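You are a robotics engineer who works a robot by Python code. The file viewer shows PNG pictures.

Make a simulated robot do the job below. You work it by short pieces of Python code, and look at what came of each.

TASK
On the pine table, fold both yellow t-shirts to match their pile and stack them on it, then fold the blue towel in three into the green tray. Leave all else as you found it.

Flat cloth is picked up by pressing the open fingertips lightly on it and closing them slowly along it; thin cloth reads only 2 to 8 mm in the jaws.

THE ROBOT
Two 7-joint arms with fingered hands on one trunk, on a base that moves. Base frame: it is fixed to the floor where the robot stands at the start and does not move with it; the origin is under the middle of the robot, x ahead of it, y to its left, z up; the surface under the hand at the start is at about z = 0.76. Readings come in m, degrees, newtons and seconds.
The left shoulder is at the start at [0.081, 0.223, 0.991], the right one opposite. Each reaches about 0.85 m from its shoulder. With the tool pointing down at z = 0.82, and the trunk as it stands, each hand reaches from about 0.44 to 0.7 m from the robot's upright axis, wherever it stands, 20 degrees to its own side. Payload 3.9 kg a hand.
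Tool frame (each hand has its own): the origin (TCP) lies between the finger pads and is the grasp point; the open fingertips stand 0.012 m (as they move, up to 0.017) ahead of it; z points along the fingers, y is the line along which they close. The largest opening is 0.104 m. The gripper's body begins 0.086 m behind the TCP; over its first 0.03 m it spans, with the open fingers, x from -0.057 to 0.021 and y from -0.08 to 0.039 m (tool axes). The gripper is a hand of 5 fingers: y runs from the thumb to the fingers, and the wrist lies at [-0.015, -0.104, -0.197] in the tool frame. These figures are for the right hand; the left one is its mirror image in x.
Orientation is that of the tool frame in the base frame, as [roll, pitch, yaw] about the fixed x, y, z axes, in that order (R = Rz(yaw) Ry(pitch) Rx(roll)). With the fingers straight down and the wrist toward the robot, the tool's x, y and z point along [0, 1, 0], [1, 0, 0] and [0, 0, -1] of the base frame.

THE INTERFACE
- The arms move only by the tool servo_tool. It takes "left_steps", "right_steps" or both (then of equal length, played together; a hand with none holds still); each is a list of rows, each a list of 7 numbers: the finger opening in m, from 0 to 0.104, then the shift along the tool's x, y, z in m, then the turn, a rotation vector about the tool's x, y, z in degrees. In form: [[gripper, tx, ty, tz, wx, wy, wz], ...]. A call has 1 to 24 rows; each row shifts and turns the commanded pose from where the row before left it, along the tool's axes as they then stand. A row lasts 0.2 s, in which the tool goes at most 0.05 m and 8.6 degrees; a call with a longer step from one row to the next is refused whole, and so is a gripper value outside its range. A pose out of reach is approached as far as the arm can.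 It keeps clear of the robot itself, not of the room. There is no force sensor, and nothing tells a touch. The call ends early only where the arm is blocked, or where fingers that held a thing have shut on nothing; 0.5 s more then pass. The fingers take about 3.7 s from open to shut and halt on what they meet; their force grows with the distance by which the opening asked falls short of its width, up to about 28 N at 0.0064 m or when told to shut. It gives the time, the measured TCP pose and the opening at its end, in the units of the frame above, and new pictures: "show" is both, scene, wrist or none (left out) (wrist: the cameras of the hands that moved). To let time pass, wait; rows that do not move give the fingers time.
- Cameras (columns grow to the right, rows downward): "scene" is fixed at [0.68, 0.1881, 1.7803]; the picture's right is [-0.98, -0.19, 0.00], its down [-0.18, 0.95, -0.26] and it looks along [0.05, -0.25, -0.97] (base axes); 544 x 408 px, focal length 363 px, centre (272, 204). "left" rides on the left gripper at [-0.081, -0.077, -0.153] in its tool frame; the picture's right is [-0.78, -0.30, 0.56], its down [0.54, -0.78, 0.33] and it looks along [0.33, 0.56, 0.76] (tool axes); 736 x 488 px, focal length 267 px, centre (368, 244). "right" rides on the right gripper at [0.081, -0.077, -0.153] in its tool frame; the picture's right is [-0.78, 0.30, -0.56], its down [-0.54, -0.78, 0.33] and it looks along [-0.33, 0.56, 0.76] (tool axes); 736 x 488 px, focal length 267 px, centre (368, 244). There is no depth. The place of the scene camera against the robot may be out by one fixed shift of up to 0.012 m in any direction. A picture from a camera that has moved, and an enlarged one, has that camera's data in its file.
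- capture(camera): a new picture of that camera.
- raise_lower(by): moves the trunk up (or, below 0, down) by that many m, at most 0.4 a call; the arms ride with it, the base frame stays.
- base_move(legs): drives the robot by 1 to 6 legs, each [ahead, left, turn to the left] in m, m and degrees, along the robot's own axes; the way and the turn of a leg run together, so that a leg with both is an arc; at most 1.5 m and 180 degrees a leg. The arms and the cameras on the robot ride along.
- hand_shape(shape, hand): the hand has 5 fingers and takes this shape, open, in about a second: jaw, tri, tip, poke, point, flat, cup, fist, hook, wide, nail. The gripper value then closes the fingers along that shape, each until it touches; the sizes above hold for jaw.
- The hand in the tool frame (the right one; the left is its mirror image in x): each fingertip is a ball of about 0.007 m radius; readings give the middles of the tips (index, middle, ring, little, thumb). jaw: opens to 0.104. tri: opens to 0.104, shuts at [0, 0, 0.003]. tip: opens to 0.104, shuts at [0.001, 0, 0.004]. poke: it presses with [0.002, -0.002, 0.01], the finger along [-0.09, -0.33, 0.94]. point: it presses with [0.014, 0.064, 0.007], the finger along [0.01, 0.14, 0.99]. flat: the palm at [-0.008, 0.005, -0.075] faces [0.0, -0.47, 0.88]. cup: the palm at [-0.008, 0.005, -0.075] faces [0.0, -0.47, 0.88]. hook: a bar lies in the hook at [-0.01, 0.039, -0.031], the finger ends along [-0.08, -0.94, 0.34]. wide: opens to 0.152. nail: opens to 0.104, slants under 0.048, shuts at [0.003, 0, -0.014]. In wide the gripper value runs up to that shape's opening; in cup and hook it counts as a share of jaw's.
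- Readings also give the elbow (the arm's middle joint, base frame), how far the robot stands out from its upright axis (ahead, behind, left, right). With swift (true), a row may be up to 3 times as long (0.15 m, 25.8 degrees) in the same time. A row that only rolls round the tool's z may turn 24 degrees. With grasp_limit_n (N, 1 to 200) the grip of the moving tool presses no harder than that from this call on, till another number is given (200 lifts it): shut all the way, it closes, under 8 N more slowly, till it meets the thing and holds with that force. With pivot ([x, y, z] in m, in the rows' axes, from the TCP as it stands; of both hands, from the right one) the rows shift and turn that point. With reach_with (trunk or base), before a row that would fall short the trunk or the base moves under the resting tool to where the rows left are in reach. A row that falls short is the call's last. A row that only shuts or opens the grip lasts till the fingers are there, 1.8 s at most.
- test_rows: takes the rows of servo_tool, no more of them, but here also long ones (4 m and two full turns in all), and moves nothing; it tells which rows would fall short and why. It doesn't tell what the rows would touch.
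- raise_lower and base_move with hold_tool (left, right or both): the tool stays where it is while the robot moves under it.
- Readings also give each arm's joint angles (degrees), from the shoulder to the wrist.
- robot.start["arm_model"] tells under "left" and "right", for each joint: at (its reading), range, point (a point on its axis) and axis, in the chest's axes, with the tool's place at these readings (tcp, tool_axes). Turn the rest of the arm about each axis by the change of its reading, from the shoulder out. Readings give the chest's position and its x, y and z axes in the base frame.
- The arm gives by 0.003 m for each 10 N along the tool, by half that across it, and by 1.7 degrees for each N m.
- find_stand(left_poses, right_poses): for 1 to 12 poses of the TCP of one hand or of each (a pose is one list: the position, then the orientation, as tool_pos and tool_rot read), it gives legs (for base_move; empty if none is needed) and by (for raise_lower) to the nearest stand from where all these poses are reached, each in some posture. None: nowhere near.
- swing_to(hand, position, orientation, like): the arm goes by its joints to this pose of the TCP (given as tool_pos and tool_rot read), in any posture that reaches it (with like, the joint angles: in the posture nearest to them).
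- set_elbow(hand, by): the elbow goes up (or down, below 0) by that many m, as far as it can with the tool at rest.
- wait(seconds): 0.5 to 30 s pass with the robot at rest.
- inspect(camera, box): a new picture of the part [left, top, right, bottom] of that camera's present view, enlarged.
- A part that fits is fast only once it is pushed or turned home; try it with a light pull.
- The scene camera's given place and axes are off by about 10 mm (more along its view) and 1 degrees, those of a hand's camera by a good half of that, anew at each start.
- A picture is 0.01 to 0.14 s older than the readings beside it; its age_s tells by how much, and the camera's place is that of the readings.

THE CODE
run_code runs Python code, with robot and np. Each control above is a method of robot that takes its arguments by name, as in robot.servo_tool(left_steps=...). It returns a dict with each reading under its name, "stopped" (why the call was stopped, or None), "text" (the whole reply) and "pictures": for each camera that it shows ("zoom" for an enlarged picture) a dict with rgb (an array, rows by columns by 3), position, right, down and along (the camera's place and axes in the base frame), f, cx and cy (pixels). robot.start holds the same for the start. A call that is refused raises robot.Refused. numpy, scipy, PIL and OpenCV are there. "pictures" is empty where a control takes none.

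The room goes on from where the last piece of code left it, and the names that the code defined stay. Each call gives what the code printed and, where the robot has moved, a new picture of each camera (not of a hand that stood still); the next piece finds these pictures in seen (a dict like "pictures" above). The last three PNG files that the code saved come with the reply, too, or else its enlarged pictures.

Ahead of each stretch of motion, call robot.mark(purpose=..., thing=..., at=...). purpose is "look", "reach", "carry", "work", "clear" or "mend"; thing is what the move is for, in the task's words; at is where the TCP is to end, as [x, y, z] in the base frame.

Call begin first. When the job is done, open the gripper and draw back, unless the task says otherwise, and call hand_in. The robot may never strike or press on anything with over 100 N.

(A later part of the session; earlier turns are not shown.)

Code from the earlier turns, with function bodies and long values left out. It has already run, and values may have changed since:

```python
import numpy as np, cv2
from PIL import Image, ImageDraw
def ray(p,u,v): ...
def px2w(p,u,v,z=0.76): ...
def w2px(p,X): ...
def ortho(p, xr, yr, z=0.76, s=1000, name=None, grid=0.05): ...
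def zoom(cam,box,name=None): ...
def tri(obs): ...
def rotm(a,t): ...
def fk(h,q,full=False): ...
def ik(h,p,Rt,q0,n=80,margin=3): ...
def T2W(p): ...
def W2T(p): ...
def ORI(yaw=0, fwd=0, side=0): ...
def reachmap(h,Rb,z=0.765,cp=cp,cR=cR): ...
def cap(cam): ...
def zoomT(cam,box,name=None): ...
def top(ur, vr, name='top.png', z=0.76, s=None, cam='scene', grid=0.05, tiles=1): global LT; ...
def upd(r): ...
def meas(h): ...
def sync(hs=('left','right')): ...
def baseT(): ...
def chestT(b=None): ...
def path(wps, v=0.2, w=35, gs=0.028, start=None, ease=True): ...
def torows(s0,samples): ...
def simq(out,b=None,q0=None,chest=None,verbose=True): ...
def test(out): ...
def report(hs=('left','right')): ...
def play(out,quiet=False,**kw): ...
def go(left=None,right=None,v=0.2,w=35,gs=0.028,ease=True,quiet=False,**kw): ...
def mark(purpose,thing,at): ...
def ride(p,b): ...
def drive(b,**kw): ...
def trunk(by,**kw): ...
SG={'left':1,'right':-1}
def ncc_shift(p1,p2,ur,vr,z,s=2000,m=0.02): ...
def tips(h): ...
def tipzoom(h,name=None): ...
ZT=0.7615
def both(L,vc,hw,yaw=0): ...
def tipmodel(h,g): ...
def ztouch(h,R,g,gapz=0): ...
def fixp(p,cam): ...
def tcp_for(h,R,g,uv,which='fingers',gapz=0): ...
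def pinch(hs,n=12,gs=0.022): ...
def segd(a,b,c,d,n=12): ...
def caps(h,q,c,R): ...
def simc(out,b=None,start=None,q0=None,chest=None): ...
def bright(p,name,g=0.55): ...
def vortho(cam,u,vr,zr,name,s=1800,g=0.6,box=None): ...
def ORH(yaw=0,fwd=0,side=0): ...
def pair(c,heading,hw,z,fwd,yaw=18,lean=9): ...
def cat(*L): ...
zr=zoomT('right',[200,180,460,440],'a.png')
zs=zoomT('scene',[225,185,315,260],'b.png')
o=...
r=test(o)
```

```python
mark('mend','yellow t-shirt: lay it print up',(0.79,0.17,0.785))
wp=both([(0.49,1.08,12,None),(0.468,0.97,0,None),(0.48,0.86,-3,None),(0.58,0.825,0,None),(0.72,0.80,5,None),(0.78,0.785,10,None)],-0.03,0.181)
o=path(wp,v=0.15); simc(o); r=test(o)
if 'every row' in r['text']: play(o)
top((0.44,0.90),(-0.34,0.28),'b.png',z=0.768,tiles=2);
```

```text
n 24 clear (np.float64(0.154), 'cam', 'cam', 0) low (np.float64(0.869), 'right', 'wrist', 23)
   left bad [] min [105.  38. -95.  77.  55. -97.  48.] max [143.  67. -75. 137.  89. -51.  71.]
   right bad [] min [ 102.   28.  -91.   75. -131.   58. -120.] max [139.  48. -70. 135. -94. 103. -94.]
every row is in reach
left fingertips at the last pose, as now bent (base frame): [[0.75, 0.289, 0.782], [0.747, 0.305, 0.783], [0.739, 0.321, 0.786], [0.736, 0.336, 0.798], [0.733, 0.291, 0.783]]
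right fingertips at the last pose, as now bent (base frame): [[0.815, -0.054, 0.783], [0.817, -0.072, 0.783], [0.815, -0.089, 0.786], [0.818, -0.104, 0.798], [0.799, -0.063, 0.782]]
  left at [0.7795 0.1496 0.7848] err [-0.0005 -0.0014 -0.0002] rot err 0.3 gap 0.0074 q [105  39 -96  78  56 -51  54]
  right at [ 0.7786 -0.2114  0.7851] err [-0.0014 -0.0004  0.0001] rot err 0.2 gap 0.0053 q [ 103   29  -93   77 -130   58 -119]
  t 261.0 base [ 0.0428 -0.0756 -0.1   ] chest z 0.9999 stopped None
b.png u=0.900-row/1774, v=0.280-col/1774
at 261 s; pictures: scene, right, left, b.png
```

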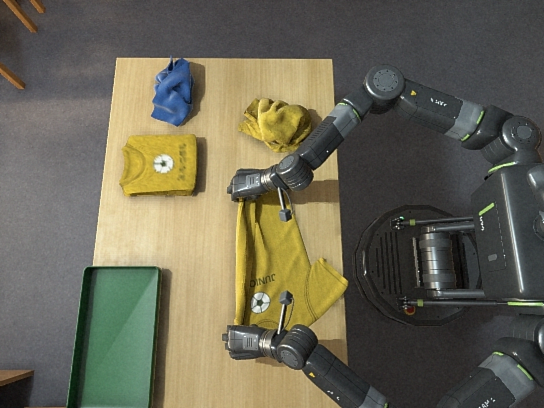

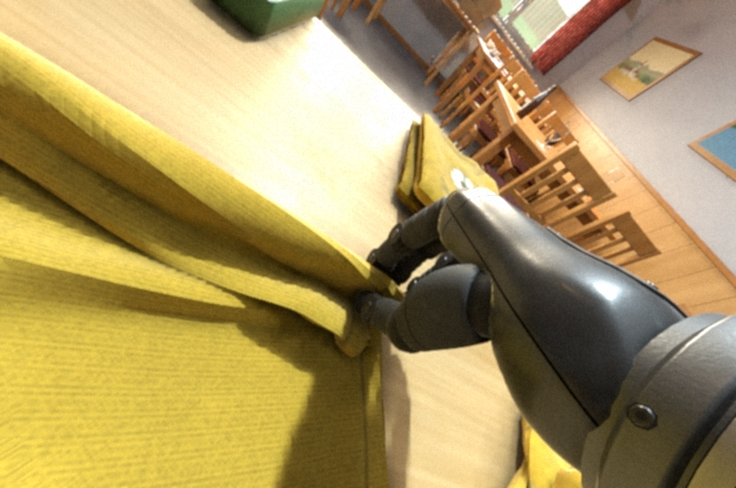

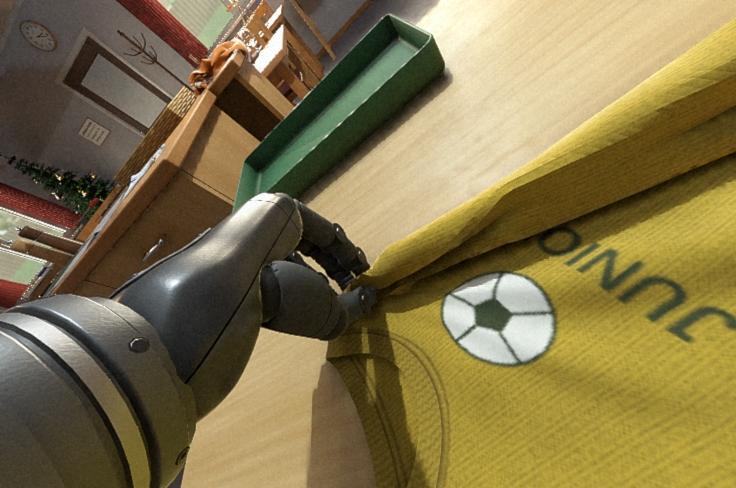

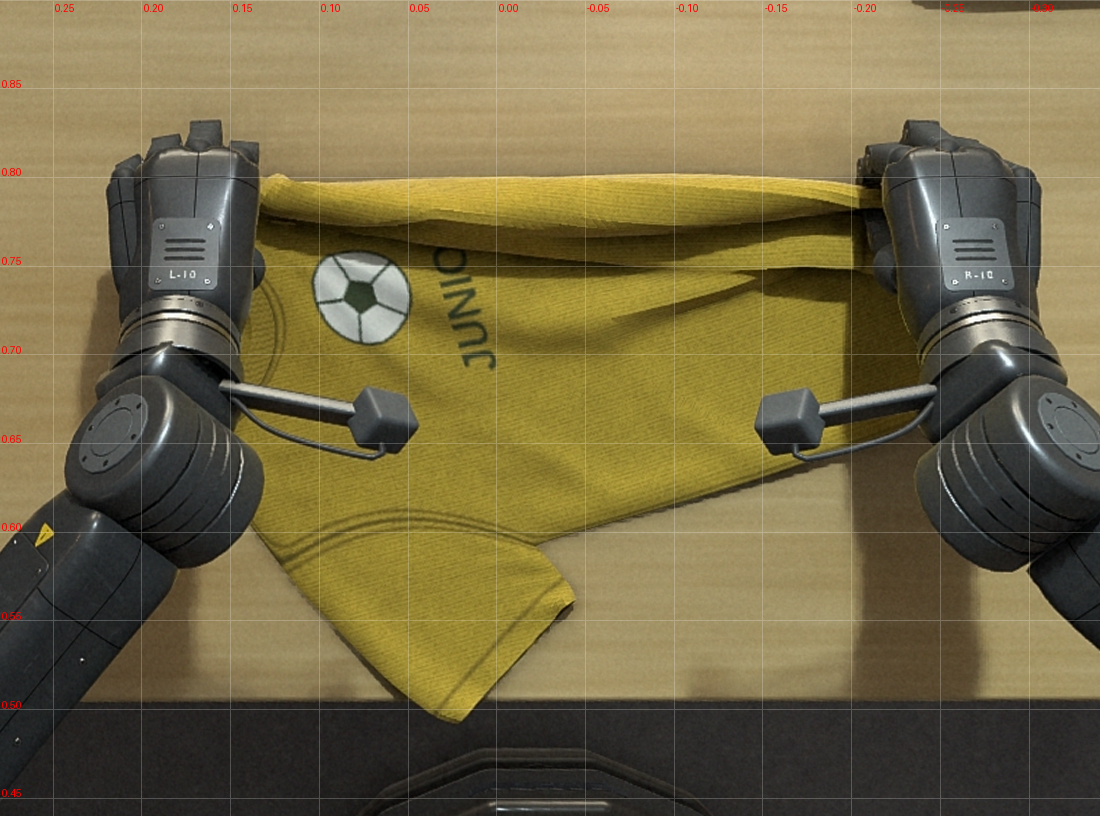

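```python
mark('reach','yellow t-shirt: ends of its near fold line',(0.64,0.22,0.84))
go(left=[(None,None,0.035)],right=[(None,None,0.035)],ease=False,quiet=True)
wp={'left':[((0.775,0.16,0.82),ORI(0,8),None),((0.70,0.21,0.85),ORI(-5,3),None),((0.63,0.225,0.84),ORI(-10),0.05)],
'right':[((0.775,-0.22,0.825),ORI(0,8),None),((0.73,-0.27,0.85),ORI(-5,3),None),((0.68,-0.29,0.85),ORI(-10),0.05)]}
o=path(wp); play(o)
top((0.44,0.90),(-0.34,0.28),'b.png',z=0.765,tiles=2)
top((0.48,0.85),(-0.05,0.25),'a.png',cam='left',z=0.766,s=2300)
top((0.55,0.85),(-0.32,-0.02),'c.png',cam='right',z=0.766,s=2300);
```

```text
left at [0.6299 0.2247 0.8388] err [-0.0001 -0.0003 -0.0012] rot err 0.5 gap 0.0493 q [113  65 -93 104  75 -62  35]
  right at [ 0.6793 -0.2906  0.8506] err [-0.0007 -0.0006  0.0006] rot err 0.3 gap 0.0488 q [ 112   45  -90   96 -117   77 -116]
  t 265.5 base [ 0.0428 -0.0756 -0.1   ] chest z 0.9999 stopped None
b.png u=0.900-row/1774, v=0.280-col/1774
a.png u=0.850-row/2300, v=0.250-col/2300
c.png u=0.850-row/2300, v=-0.020-col/2300
at 266 s; pictures: scene, right, left, b.png, a.png, c.png
```

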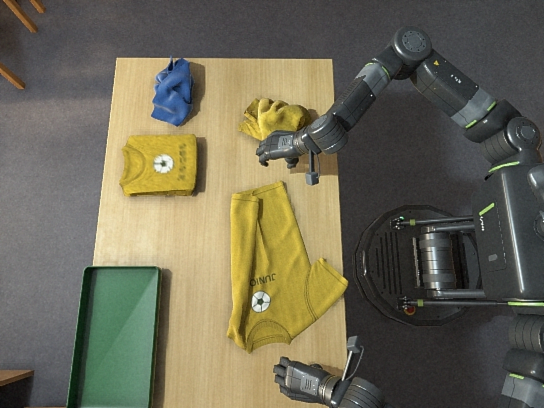

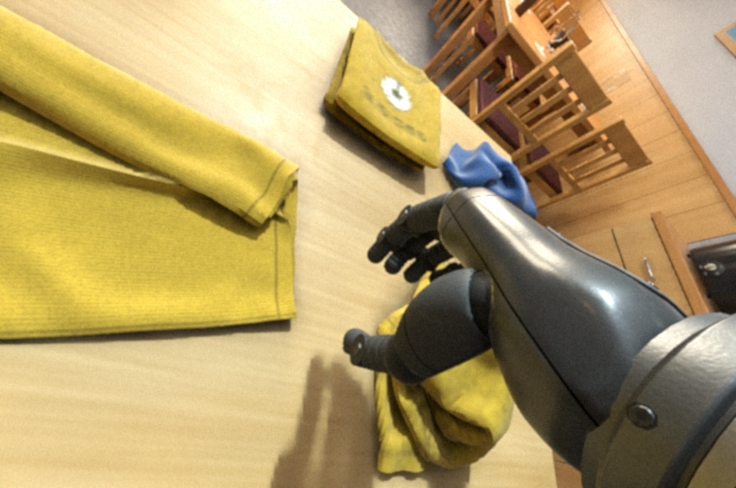

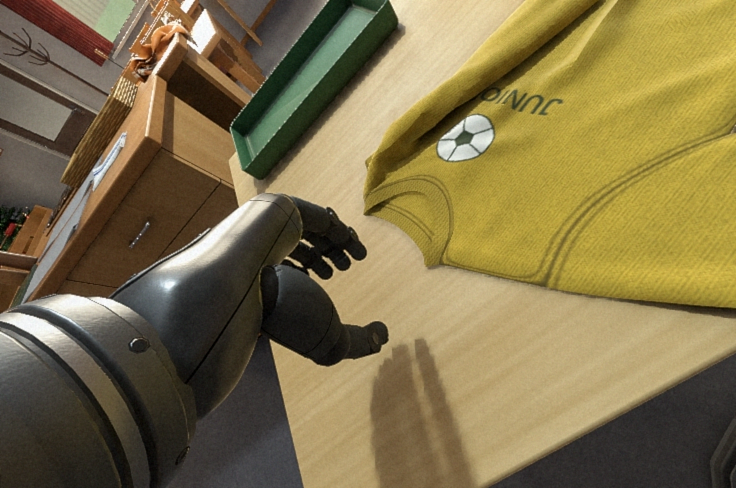

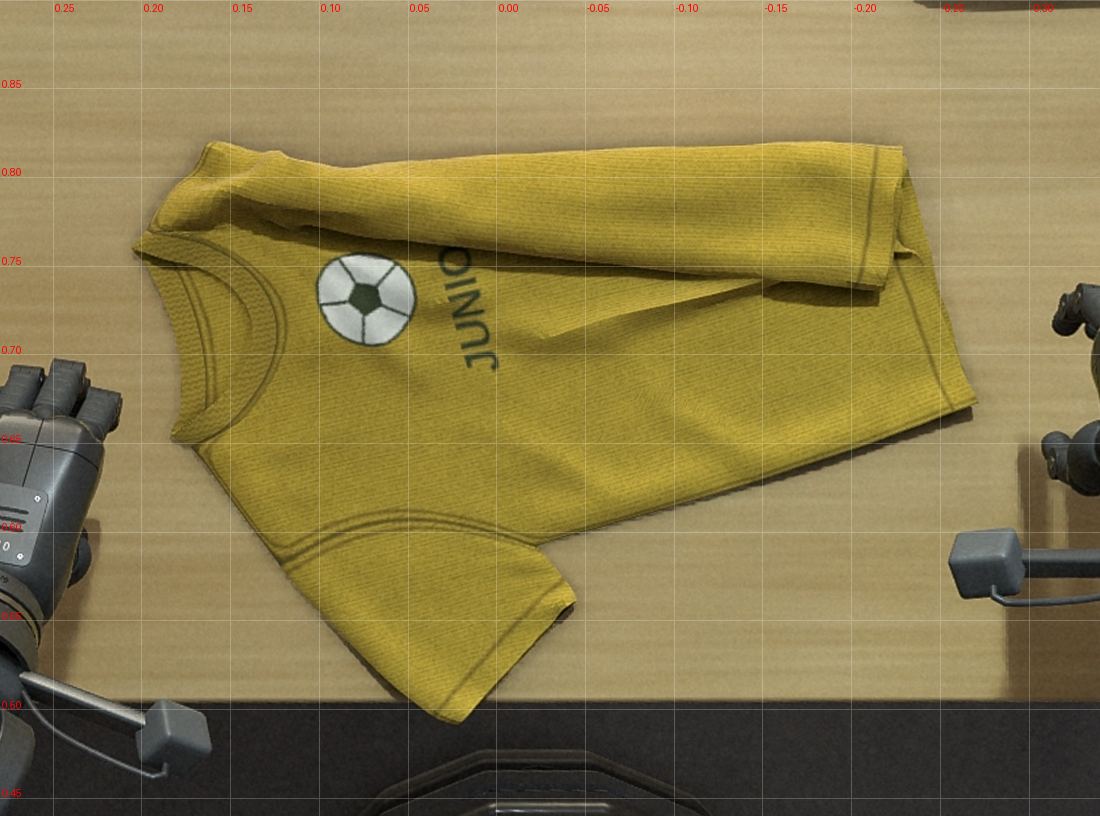

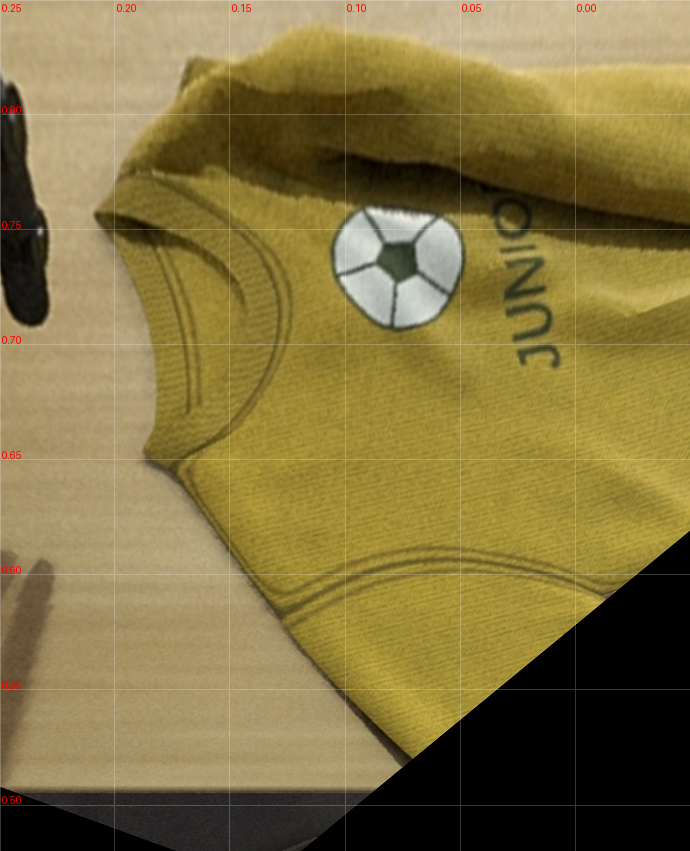

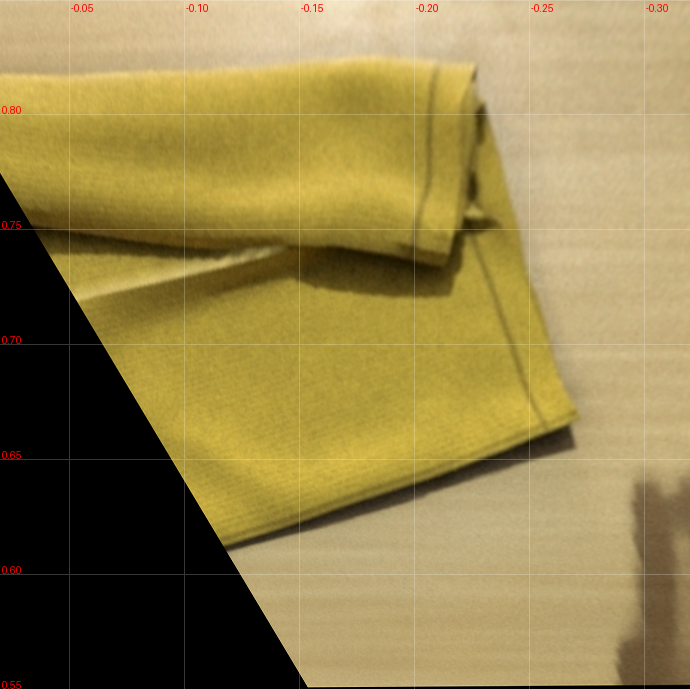

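```python
def thumb_pose(h,yaw,g,uv,lift=0.005,gapz=-0.001):
    d=g+0.0155; R=ORH(yaw,np.degrees(np.arcsin(min(0.25,(lift+0.0013)/d))),0); t=tipmodel(h,g)@R.T
    return (np.array([uv[0]-t[4,0],uv[1]-t[4,1],ZT+gapz+0.007-t[4,2]]),R,g)
mark('work','yellow t-shirt: clear the fold line at the hem',(0.75,-0.224,0.775))
tp=(0.7045,-0.238); Rl=ORI(12); al=tcp_for('left',Rl,0.05,(0.626,0.125),'mid',gapz=-0.002)
a=thumb_pose('right',17,0.014,tp)
o=path({'right':[((0.705,-0.245,0.82),a[1],0.02),(a[0]+[0,0,0.015],a[1],0.014),a],'left':[((0.628,0.15,0.82),ORI(5),0.05),(al+[0,0,0.015],Rl,None),(al,Rl,None)]},v=[0.15,0.1,0.04]); simc(o); play(o,quiet=True)
o=path({'right':[thumb_pose('right',17,g,tp) for g in (0.03,0.05,0.07,0.09)]},ease=False); r=test(o)
if 'every row' in r['text']: play(o)
tipzoom('right'); tipzoom('left')
```

```text
n 11 clear (np.float64(0.176), 'cam', 'cam', 10) low (np.float64(0.853), 'right', 'wrist', 10)
   left bad [] min [108.  47. -98. 104.  53. -77.  37.] max [114.  63. -93. 110.  74. -63.  81.]
   right bad [] min [ 100.   44.  -92.   93. -128.   47. -134.] max [ 112.   47.  -90.   98. -118.   75. -117.]
every row is in reach
right fingertips at the last pose, as now bent (base frame): [[0.792, -0.067, 0.771], [0.8, -0.082, 0.771], [0.808, -0.097, 0.775], [0.817, -0.11, 0.787], [0.772, -0.085, 0.771]]
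  right at [ 0.7533 -0.2239  0.7743] err [-0.0016 -0.0013  0.0006] rot err 0.1 gap 0.0915 q [ 104   34  -92   76 -111   51 -146]
  t 271.6 base [ 0.0428 -0.0756 -0.1   ] chest z 0.9997 stopped None
at 272 s; pictures: scene, right, left, right_z.png, left_z.png
```

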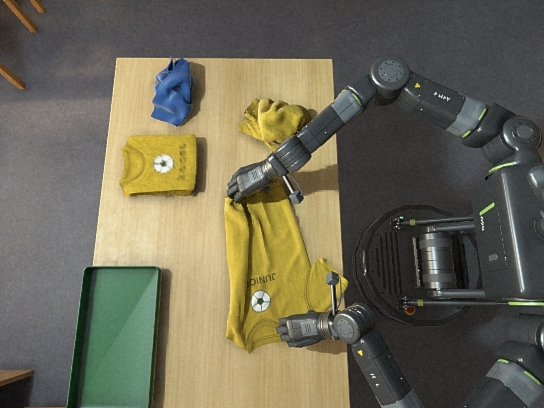

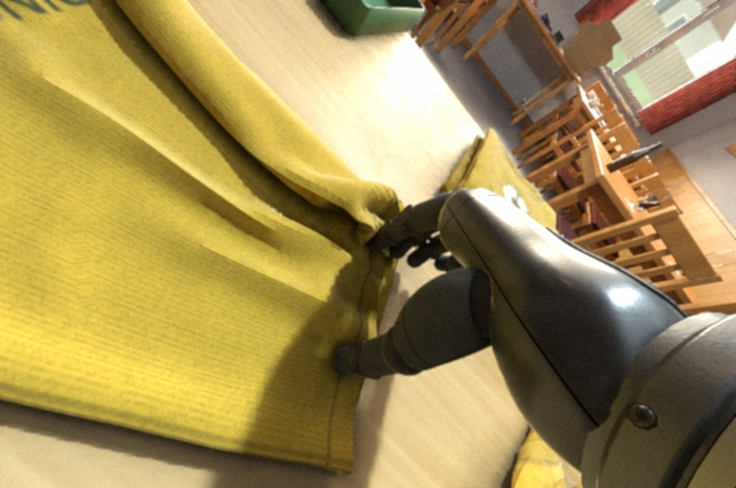

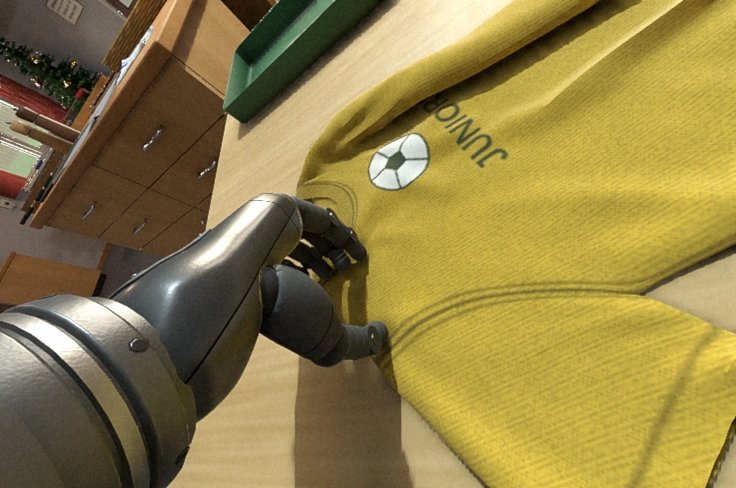

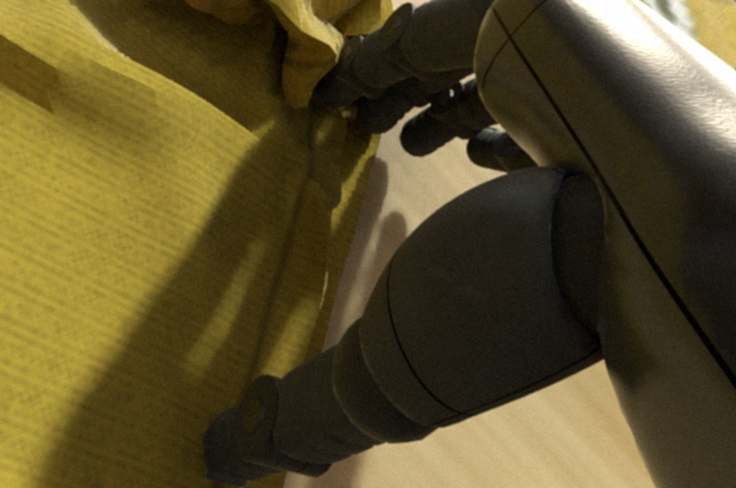

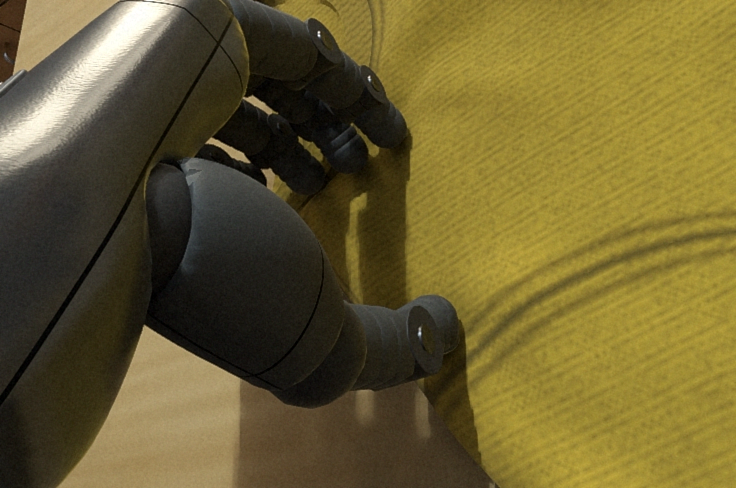

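```python
mark('reach','yellow t-shirt: ends of its near fold line',(0.735,-0.226,0.772))
Rr=ORI(23); ar=tcp_for('right',Rr,0.05,tp,'thumb',gapz=-0.002)
o=path({'right':[thumb_pose('right',18,0.088,tp,lift=0.014),thumb_pose('right',22,0.052,tp,lift=0.012),(ar,Rr,0.05)]},w=25); r=test(o)
if 'every row' in r['text']:
    play(o); tipzoom('right','a.png'); pinch(SG); tipzoom('right'); tipzoom('left')
```

```text
every row is in reach
right fingertips at the last pose, as now bent (base frame): [[0.796, -0.056, 0.766], [0.808, -0.068, 0.767], [0.816, -0.082, 0.771], [0.825, -0.094, 0.785], [0.727, -0.109, 0.766]]
  right at [ 0.7337 -0.2261  0.7735] err [-0.0012 -0.0009  0.0027] rot err 0.1 gap 0.0525 q [ 104   35  -93   78 -104   52 -155]
  t 274.8 base [ 0.0428 -0.0756 -0.1   ] chest z 0.9998 stopped None
  left at [0.6265 0.1235 0.7729] err [ 0.0005 -0.0015  0.0021] rot err 0.5 gap 0.0133 q [108  47 -98 110  53 -76  82]
  right at [ 0.733  -0.2258  0.7724] err [-0.0019 -0.0007  0.0016] rot err 0.1 gap 0.0131 q [ 104   35  -93   78 -105   52 -155]
  t 278.4 base [ 0.0428 -0.0756 -0.1   ] chest z 0.9997 stopped None
[[-0.0061, 0.0116, 0.0028], [0.0114, 0.0127, 0.0034], [-0.0009, -0.0064, 0.0004]]
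[[0.0065, 0.0104, 0.0026], [-0.0111, 0.0126, 0.0026], [0.0016, -0.0038, -0.0002]]
at 278 s; pictures: scene, right, left, a.png, right_z.png, left_z.png
```

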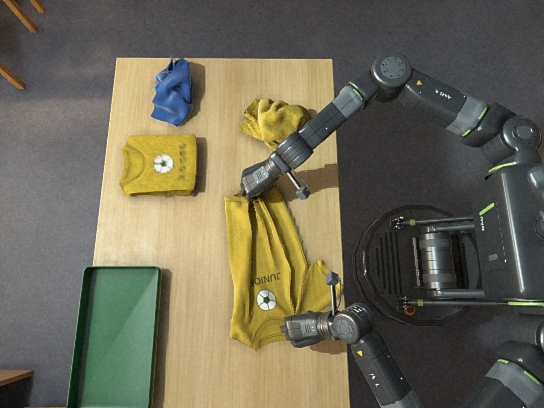

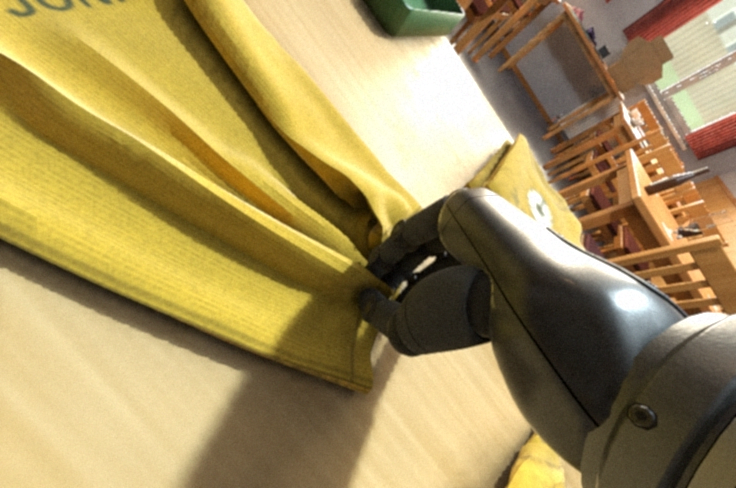

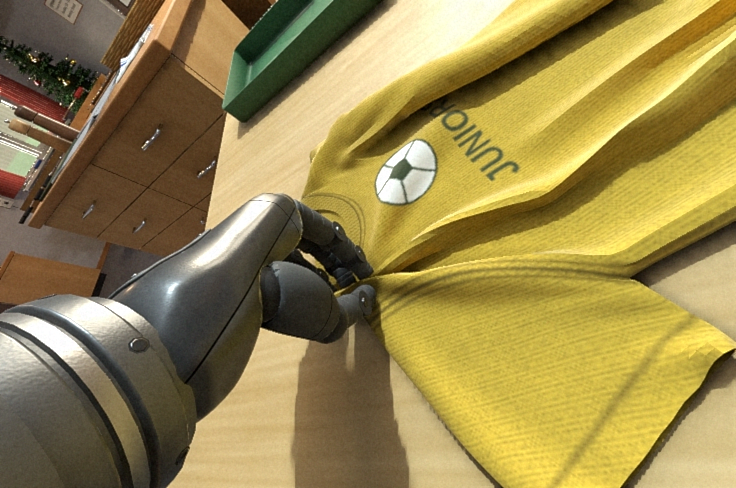

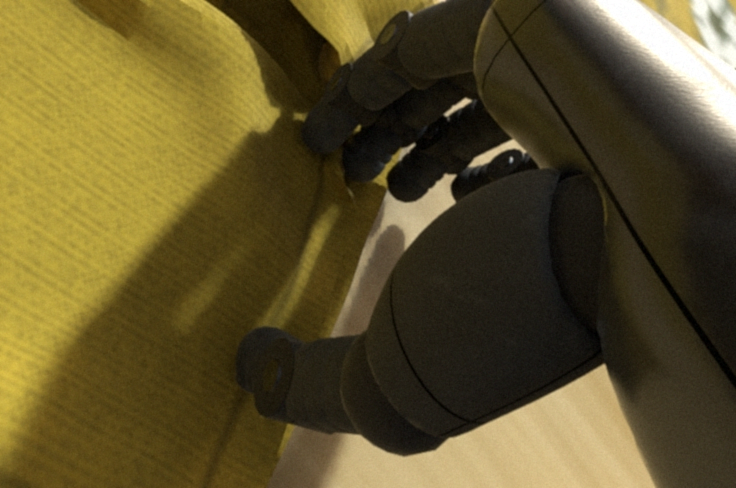

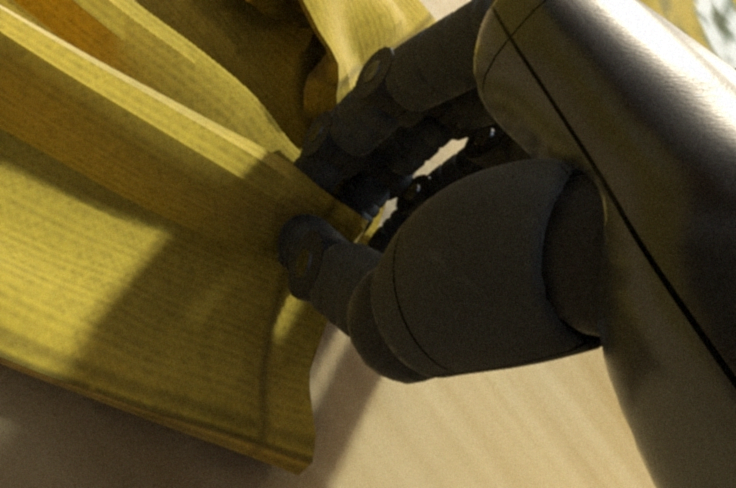

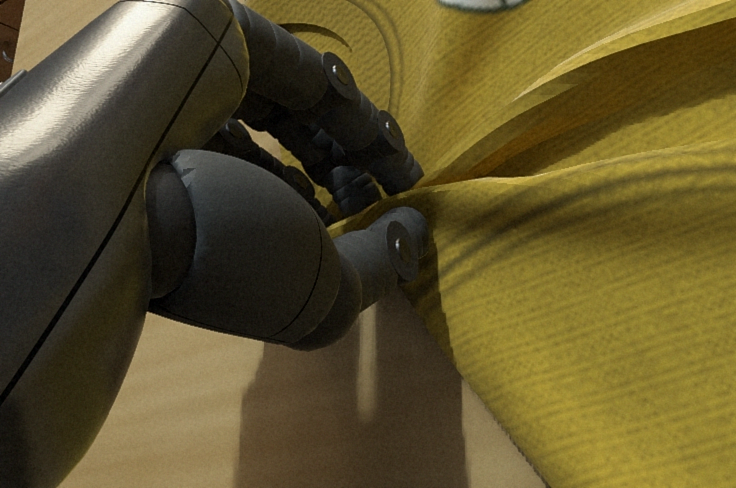

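```python
mark('work','yellow t-shirt: lift it by the fold line',(0.51,0.145,1.14))
w0={'left':((0.627,0.126,0.82),ORI(11),None),'right':((0.728,-0.227,0.82),ORI(19),None)}
w1={'left':((0.615,0.135,0.97),ORI(5,3),None),'right':((0.665,-0.228,0.97),ORI(9,3),None)}
w2=both([(0.57,1.10,12,None),(0.51,1.14,22,None)],-0.04,0.184)
wp={h:[w0[h],w1[h]]+w2[h] for h in SG}
o=path(wp,v=[0.1,0.18,0.18,0.12]); simc(o); r=test(o)
if 'every row' in r['text']: play(o)
vortho('right',0.525,(-0.30,0.22),(0.76,1.22),'a.png'); vortho('left',0.525,(-0.30,0.22),(0.76,1.22),'b.png'); zoom('scene',[280,130,420,360],'c.png');
```

```text
n 16 clear (np.float64(0.162), 'cam', 'cam', 11) low (np.float64(0.877), 'right', 'wrist', 0)
   left bad [] min [108.  47. -97. 105.  54. -95.  54.] max [145.  56. -74. 117.  81. -76.  80.]
   right bad [] min [ 105.   35.  -93.   77. -105.   53. -155.] max [ 148.   45.  -78.  116.  -99.   96. -110.]
every row is in reach
left fingertips at the last pose, as now bent (base frame): [[0.486, 0.233, 1.14], [0.484, 0.25, 1.14], [0.478, 0.266, 1.142], [0.471, 0.279, 1.154], [0.468, 0.235, 1.136]]
right fingertips at the last pose, as now bent (base frame): [[0.552, -0.118, 1.142], [0.556, -0.135, 1.142], [0.555, -0.151, 1.144], [0.554, -0.166, 1.155], [0.538, -0.126, 1.139]]
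  left at [0.5093 0.1439 1.1389] err [-0.0007 -0.0001 -0.0011] rot err 0.4 gap 0.0061 q [146  56 -73 117  82 -96  60]
  right at [ 0.5098 -0.2247  1.1406] err [-0.0002 -0.0007  0.0006] rot err 0.2 gap 0.0126 q [ 149   45  -78  116  -98   96 -111]
  t 282.2 base [ 0.0428 -0.0756 -0.1   ] chest z 0.9989 stopped None
at 283 s; pictures: scene, right, left, a.png, b.png, c.png
```

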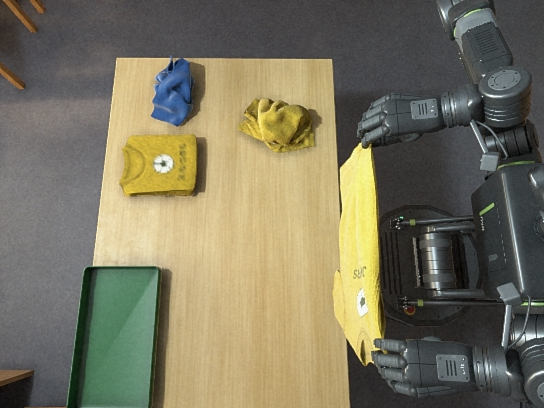

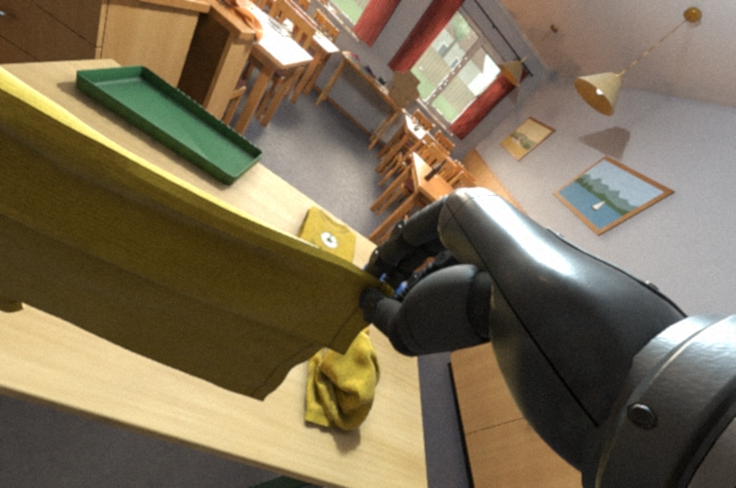

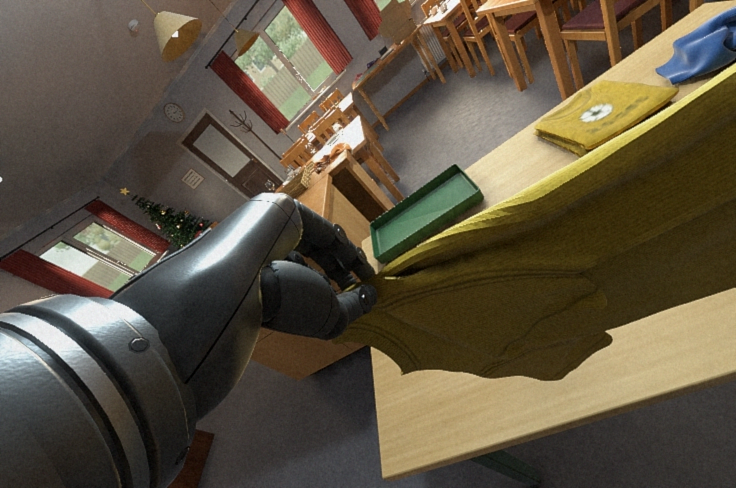

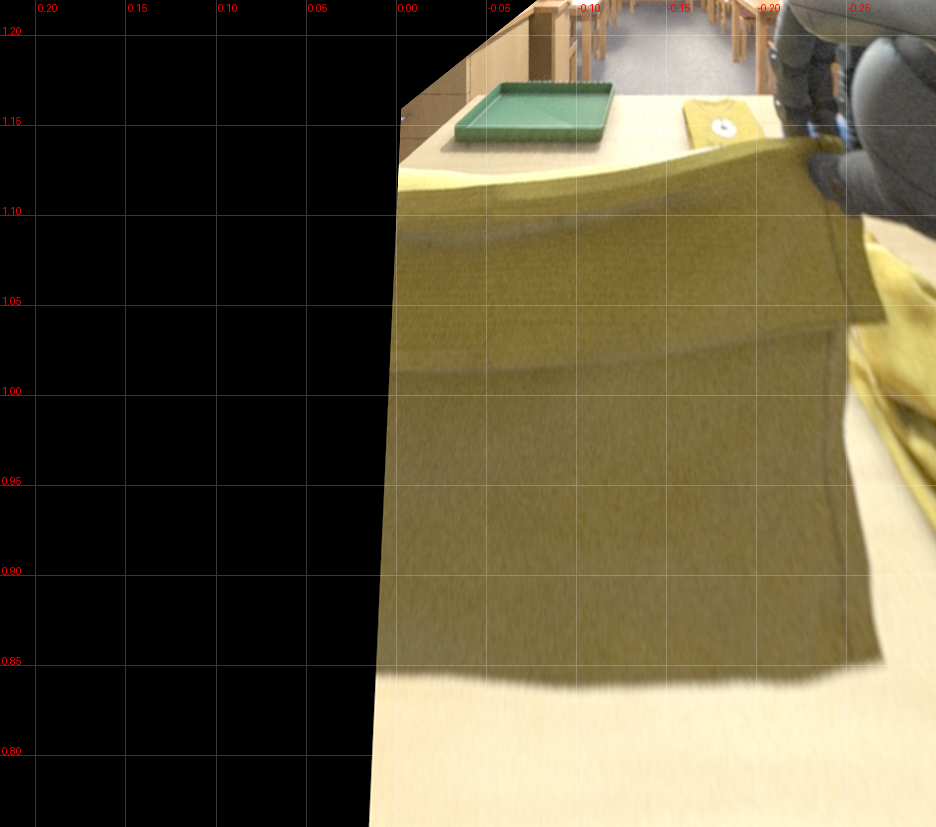

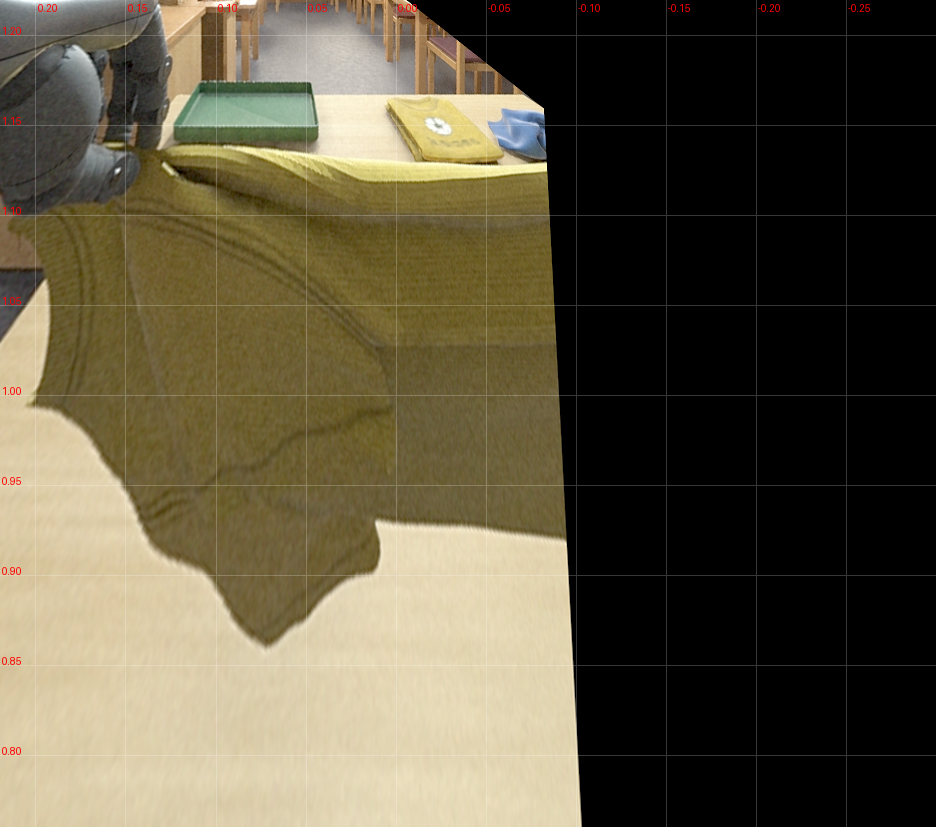

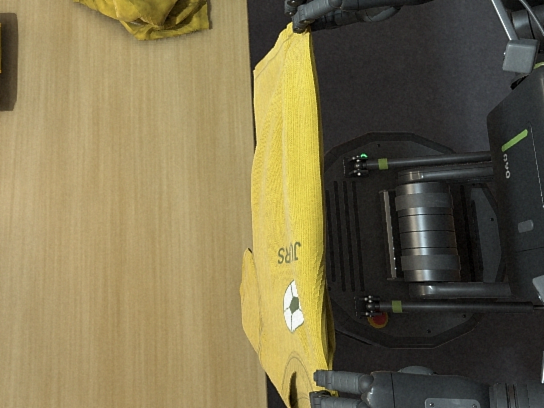

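```python
report()
```

```text
  left at [0.5093 0.1439 1.1389] err [-0.0007 -0.0001 -0.0011] rot err 0.4 gap 0.0061 q [146  56 -73 117  82 -96  60]
  right at [ 0.5098 -0.2247  1.1406] err [-0.0002 -0.0007  0.0006] rot err 0.2 gap 0.0126 q [ 149   45  -78  116  -98   96 -111]
  t 282.2 base [ 0.0428 -0.0756 -0.1   ] chest z 0.9989 stopped None
at 283 s; pictures: none, as the robot has not moved
```

```python
top((0.4,1.25),(-0.72,0.42),'top.png',tiles=2)
p=cap('scene'); Image.fromarray(p['rgb']).resize((1088,816)).save('scene.png')
```

```text
top.png u=1.250-row/965, v=0.420-col/965
at 284 s; pictures: top.png, scene.png
```

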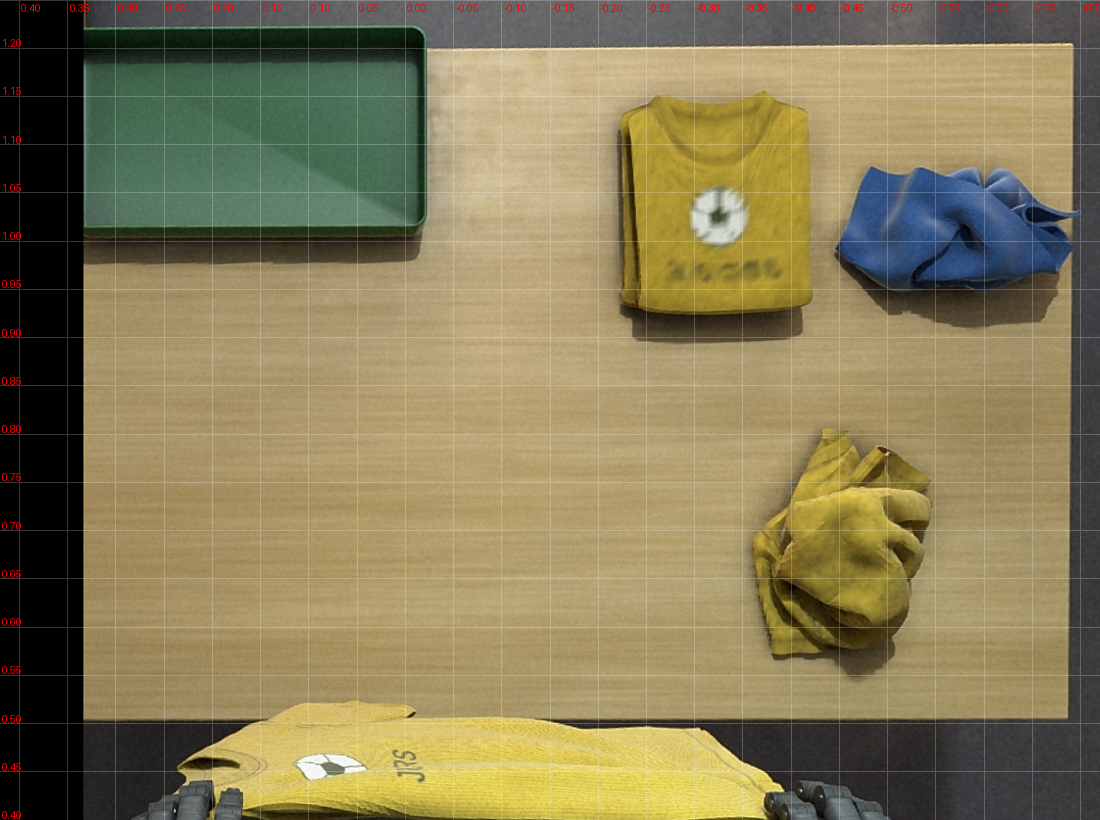

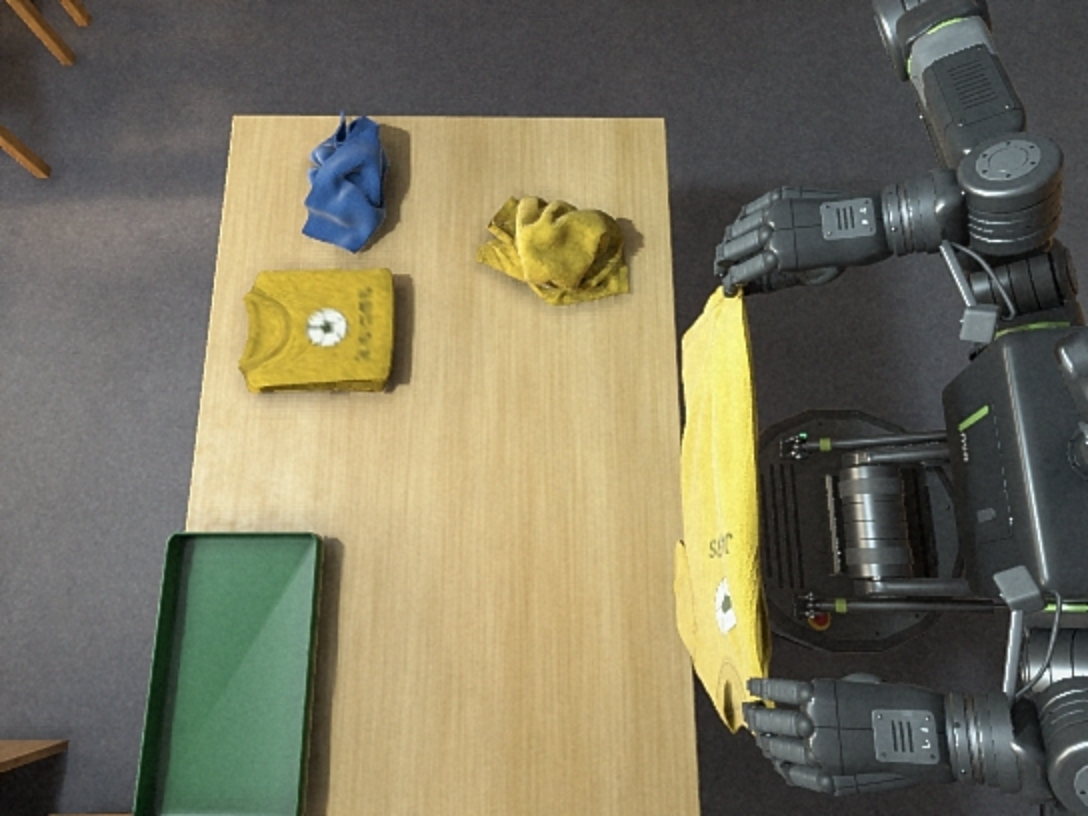

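```python
vc,hw=-0.04,0.1855
o=path(both([(0.465,1.04,8,None),(0.468,0.945,-3,None),(0.55,0.925,-3,None),(0.67,0.93,0,None),(0.765,0.928,0,None)],vc,hw),v=[0.15,0.15,0.12,0.12,0.12])
simc(o); r=test(o)
if 'every row' in r['text']:
    mark('work','first yellow t-shirt',(0.765,vc,0.928))
    play(o)
    top((0.45,0.95),(-0.38,0.32),'top.png',tiles=2)
```

```text
n 21 clear (np.float64(0.163), 'cam', 'cam', 0) low (np.float64(1.011), 'left', 'fore', 10)
   left bad [] min [118.  32. -89.  65.  75. -98.  35.] max [145.  64. -74. 132.  90. -72.  68.]
   right bad [] min [ 120.   25.  -92.   64. -105.   72. -138.] max [149.  50. -78. 131. -90.  98. -99.]
every row is in reach
left fingertips at the last pose, as now bent (base frame): [[0.737, 0.281, 0.923], [0.732, 0.298, 0.924], [0.725, 0.312, 0.926], [0.724, 0.328, 0.939], [0.72, 0.282, 0.926]]
right fingertips at the last pose, as now bent (base frame): [[0.803, -0.073, 0.925], [0.806, -0.089, 0.925], [0.806, -0.105, 0.928], [0.811, -0.119, 0.94], [0.789, -0.08, 0.928]]
  left at [0.7649 0.1447 0.9274] err [-0.0001 -0.0008 -0.0006] rot err 0.2 gap 0.0061 q [118  33 -88  67  76 -72  36]
  right at [ 0.7642 -0.226   0.9278] err [-0.0008 -0.0005 -0.0002] rot err 0.2 gap 0.0125 q [ 120   26  -91   66 -104   72 -138]
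  t 289.7 base [ 0.0428 -0.0756 -0.1   ] chest z 0.9999 stopped None
top.png u=0.950-row/1571, v=0.320-col/1571
at 290 s; pictures: scene, right, left, top.png
```

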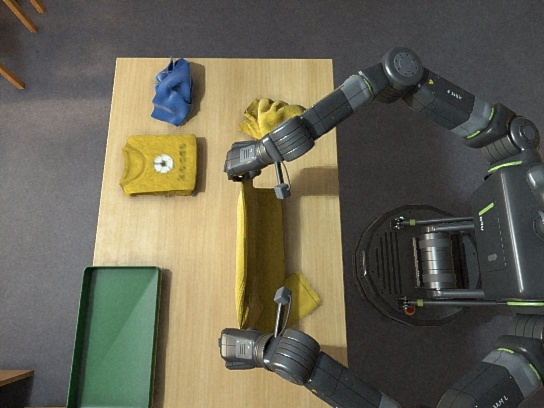

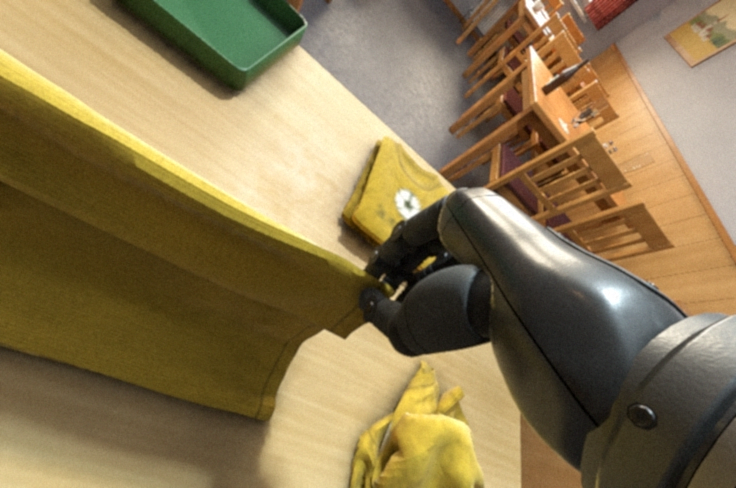

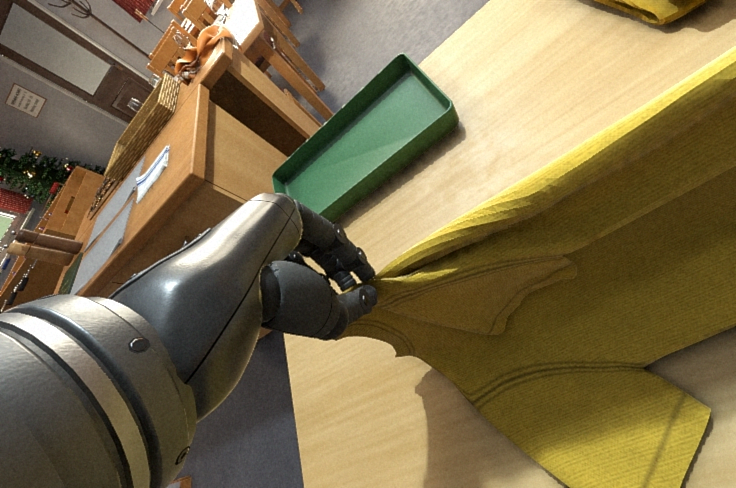

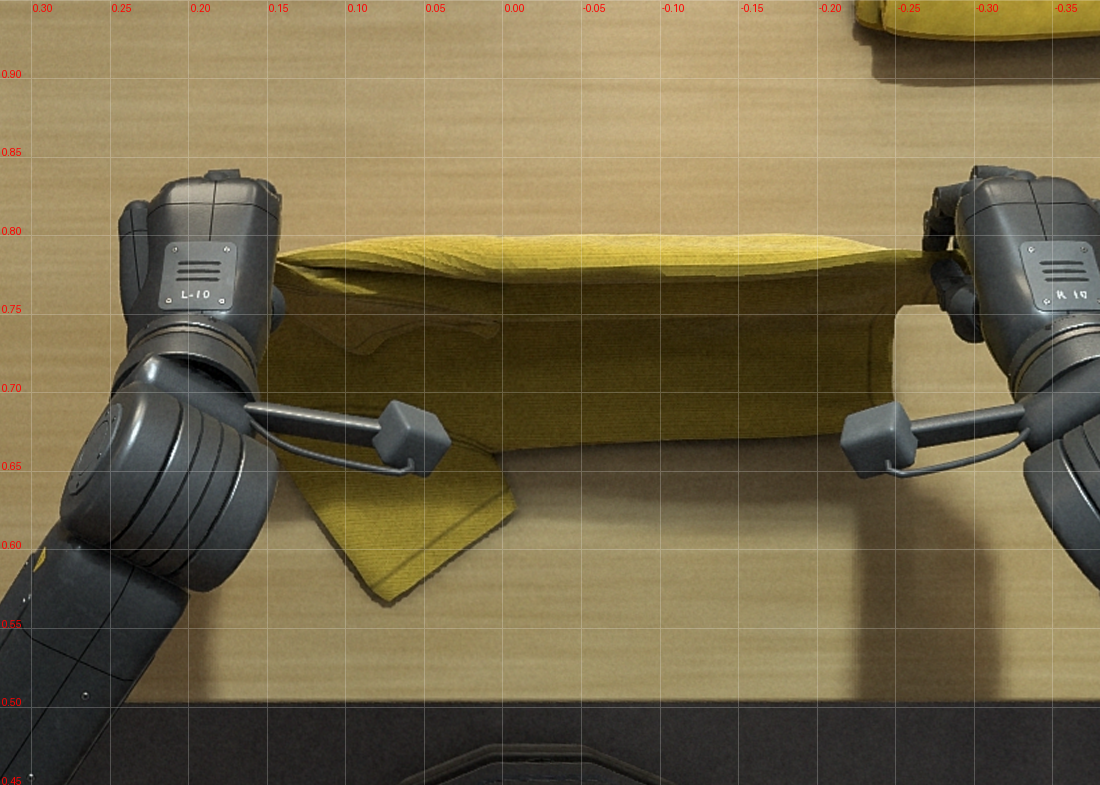

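```python
d=0.005
o=path(both([(0.735+d,0.915,2,None),(0.68+d,0.902,7,None),(0.632+d,0.868,13,None),(0.598+d,0.825,20,None),(0.582+d,0.787,25,None)],vc,hw),v=0.1)
simc(o); r=test(o)
if 'every row' in r['text']:
    mark('work','first yellow t-shirt',(0.587,vc,0.787))
    play(o)
    top((0.45,0.95),(-0.38,0.32),'top.png',tiles=2,z=0.77)
```

```text
n 13 clear (np.float64(0.165), 'cam', 'cam', 12) low (np.float64(0.841), 'left', 'wrist', 12)
   left bad [] min [ 99.  35. -99.  70.  15. -71.  38.] max [118.  64. -89. 133.  75. -68.  88.]
   right bad [] min [ 106.   27. -134.   69. -161.   71. -135.] max [ 129.   49.  -92.  131. -106.   78.  -62.]
every row is in reach
left fingertips at the last pose, as now bent (base frame): [[0.563, 0.248, 0.787], [0.558, 0.265, 0.787], [0.55, 0.279, 0.787], [0.543, 0.293, 0.799], [0.545, 0.249, 0.782]]
right fingertips at the last pose, as now bent (base frame): [[0.628, -0.106, 0.789], [0.631, -0.122, 0.789], [0.63, -0.139, 0.79], [0.63, -0.154, 0.802], [0.614, -0.113, 0.785]]
  left at [0.5872 0.1449 0.7855] err [ 0.0002 -0.0006 -0.0015] rot err 0.2 gap 0.0061 q [ 100   64 -100  133   15  -68   89]
  right at [ 0.586  -0.2254  0.7868] err [-0.001   0.0001 -0.0002] rot err 0.1 gap 0.0099 q [ 105   49 -105  132 -164   79  -83]
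  t 293.6 base [ 0.0428 -0.0756 -0.1   ] chest z 0.9997 stopped None
top.png u=0.950-row/1571, v=0.320-col/1571
at 294 s; pictures: scene, right, left, top.png
```

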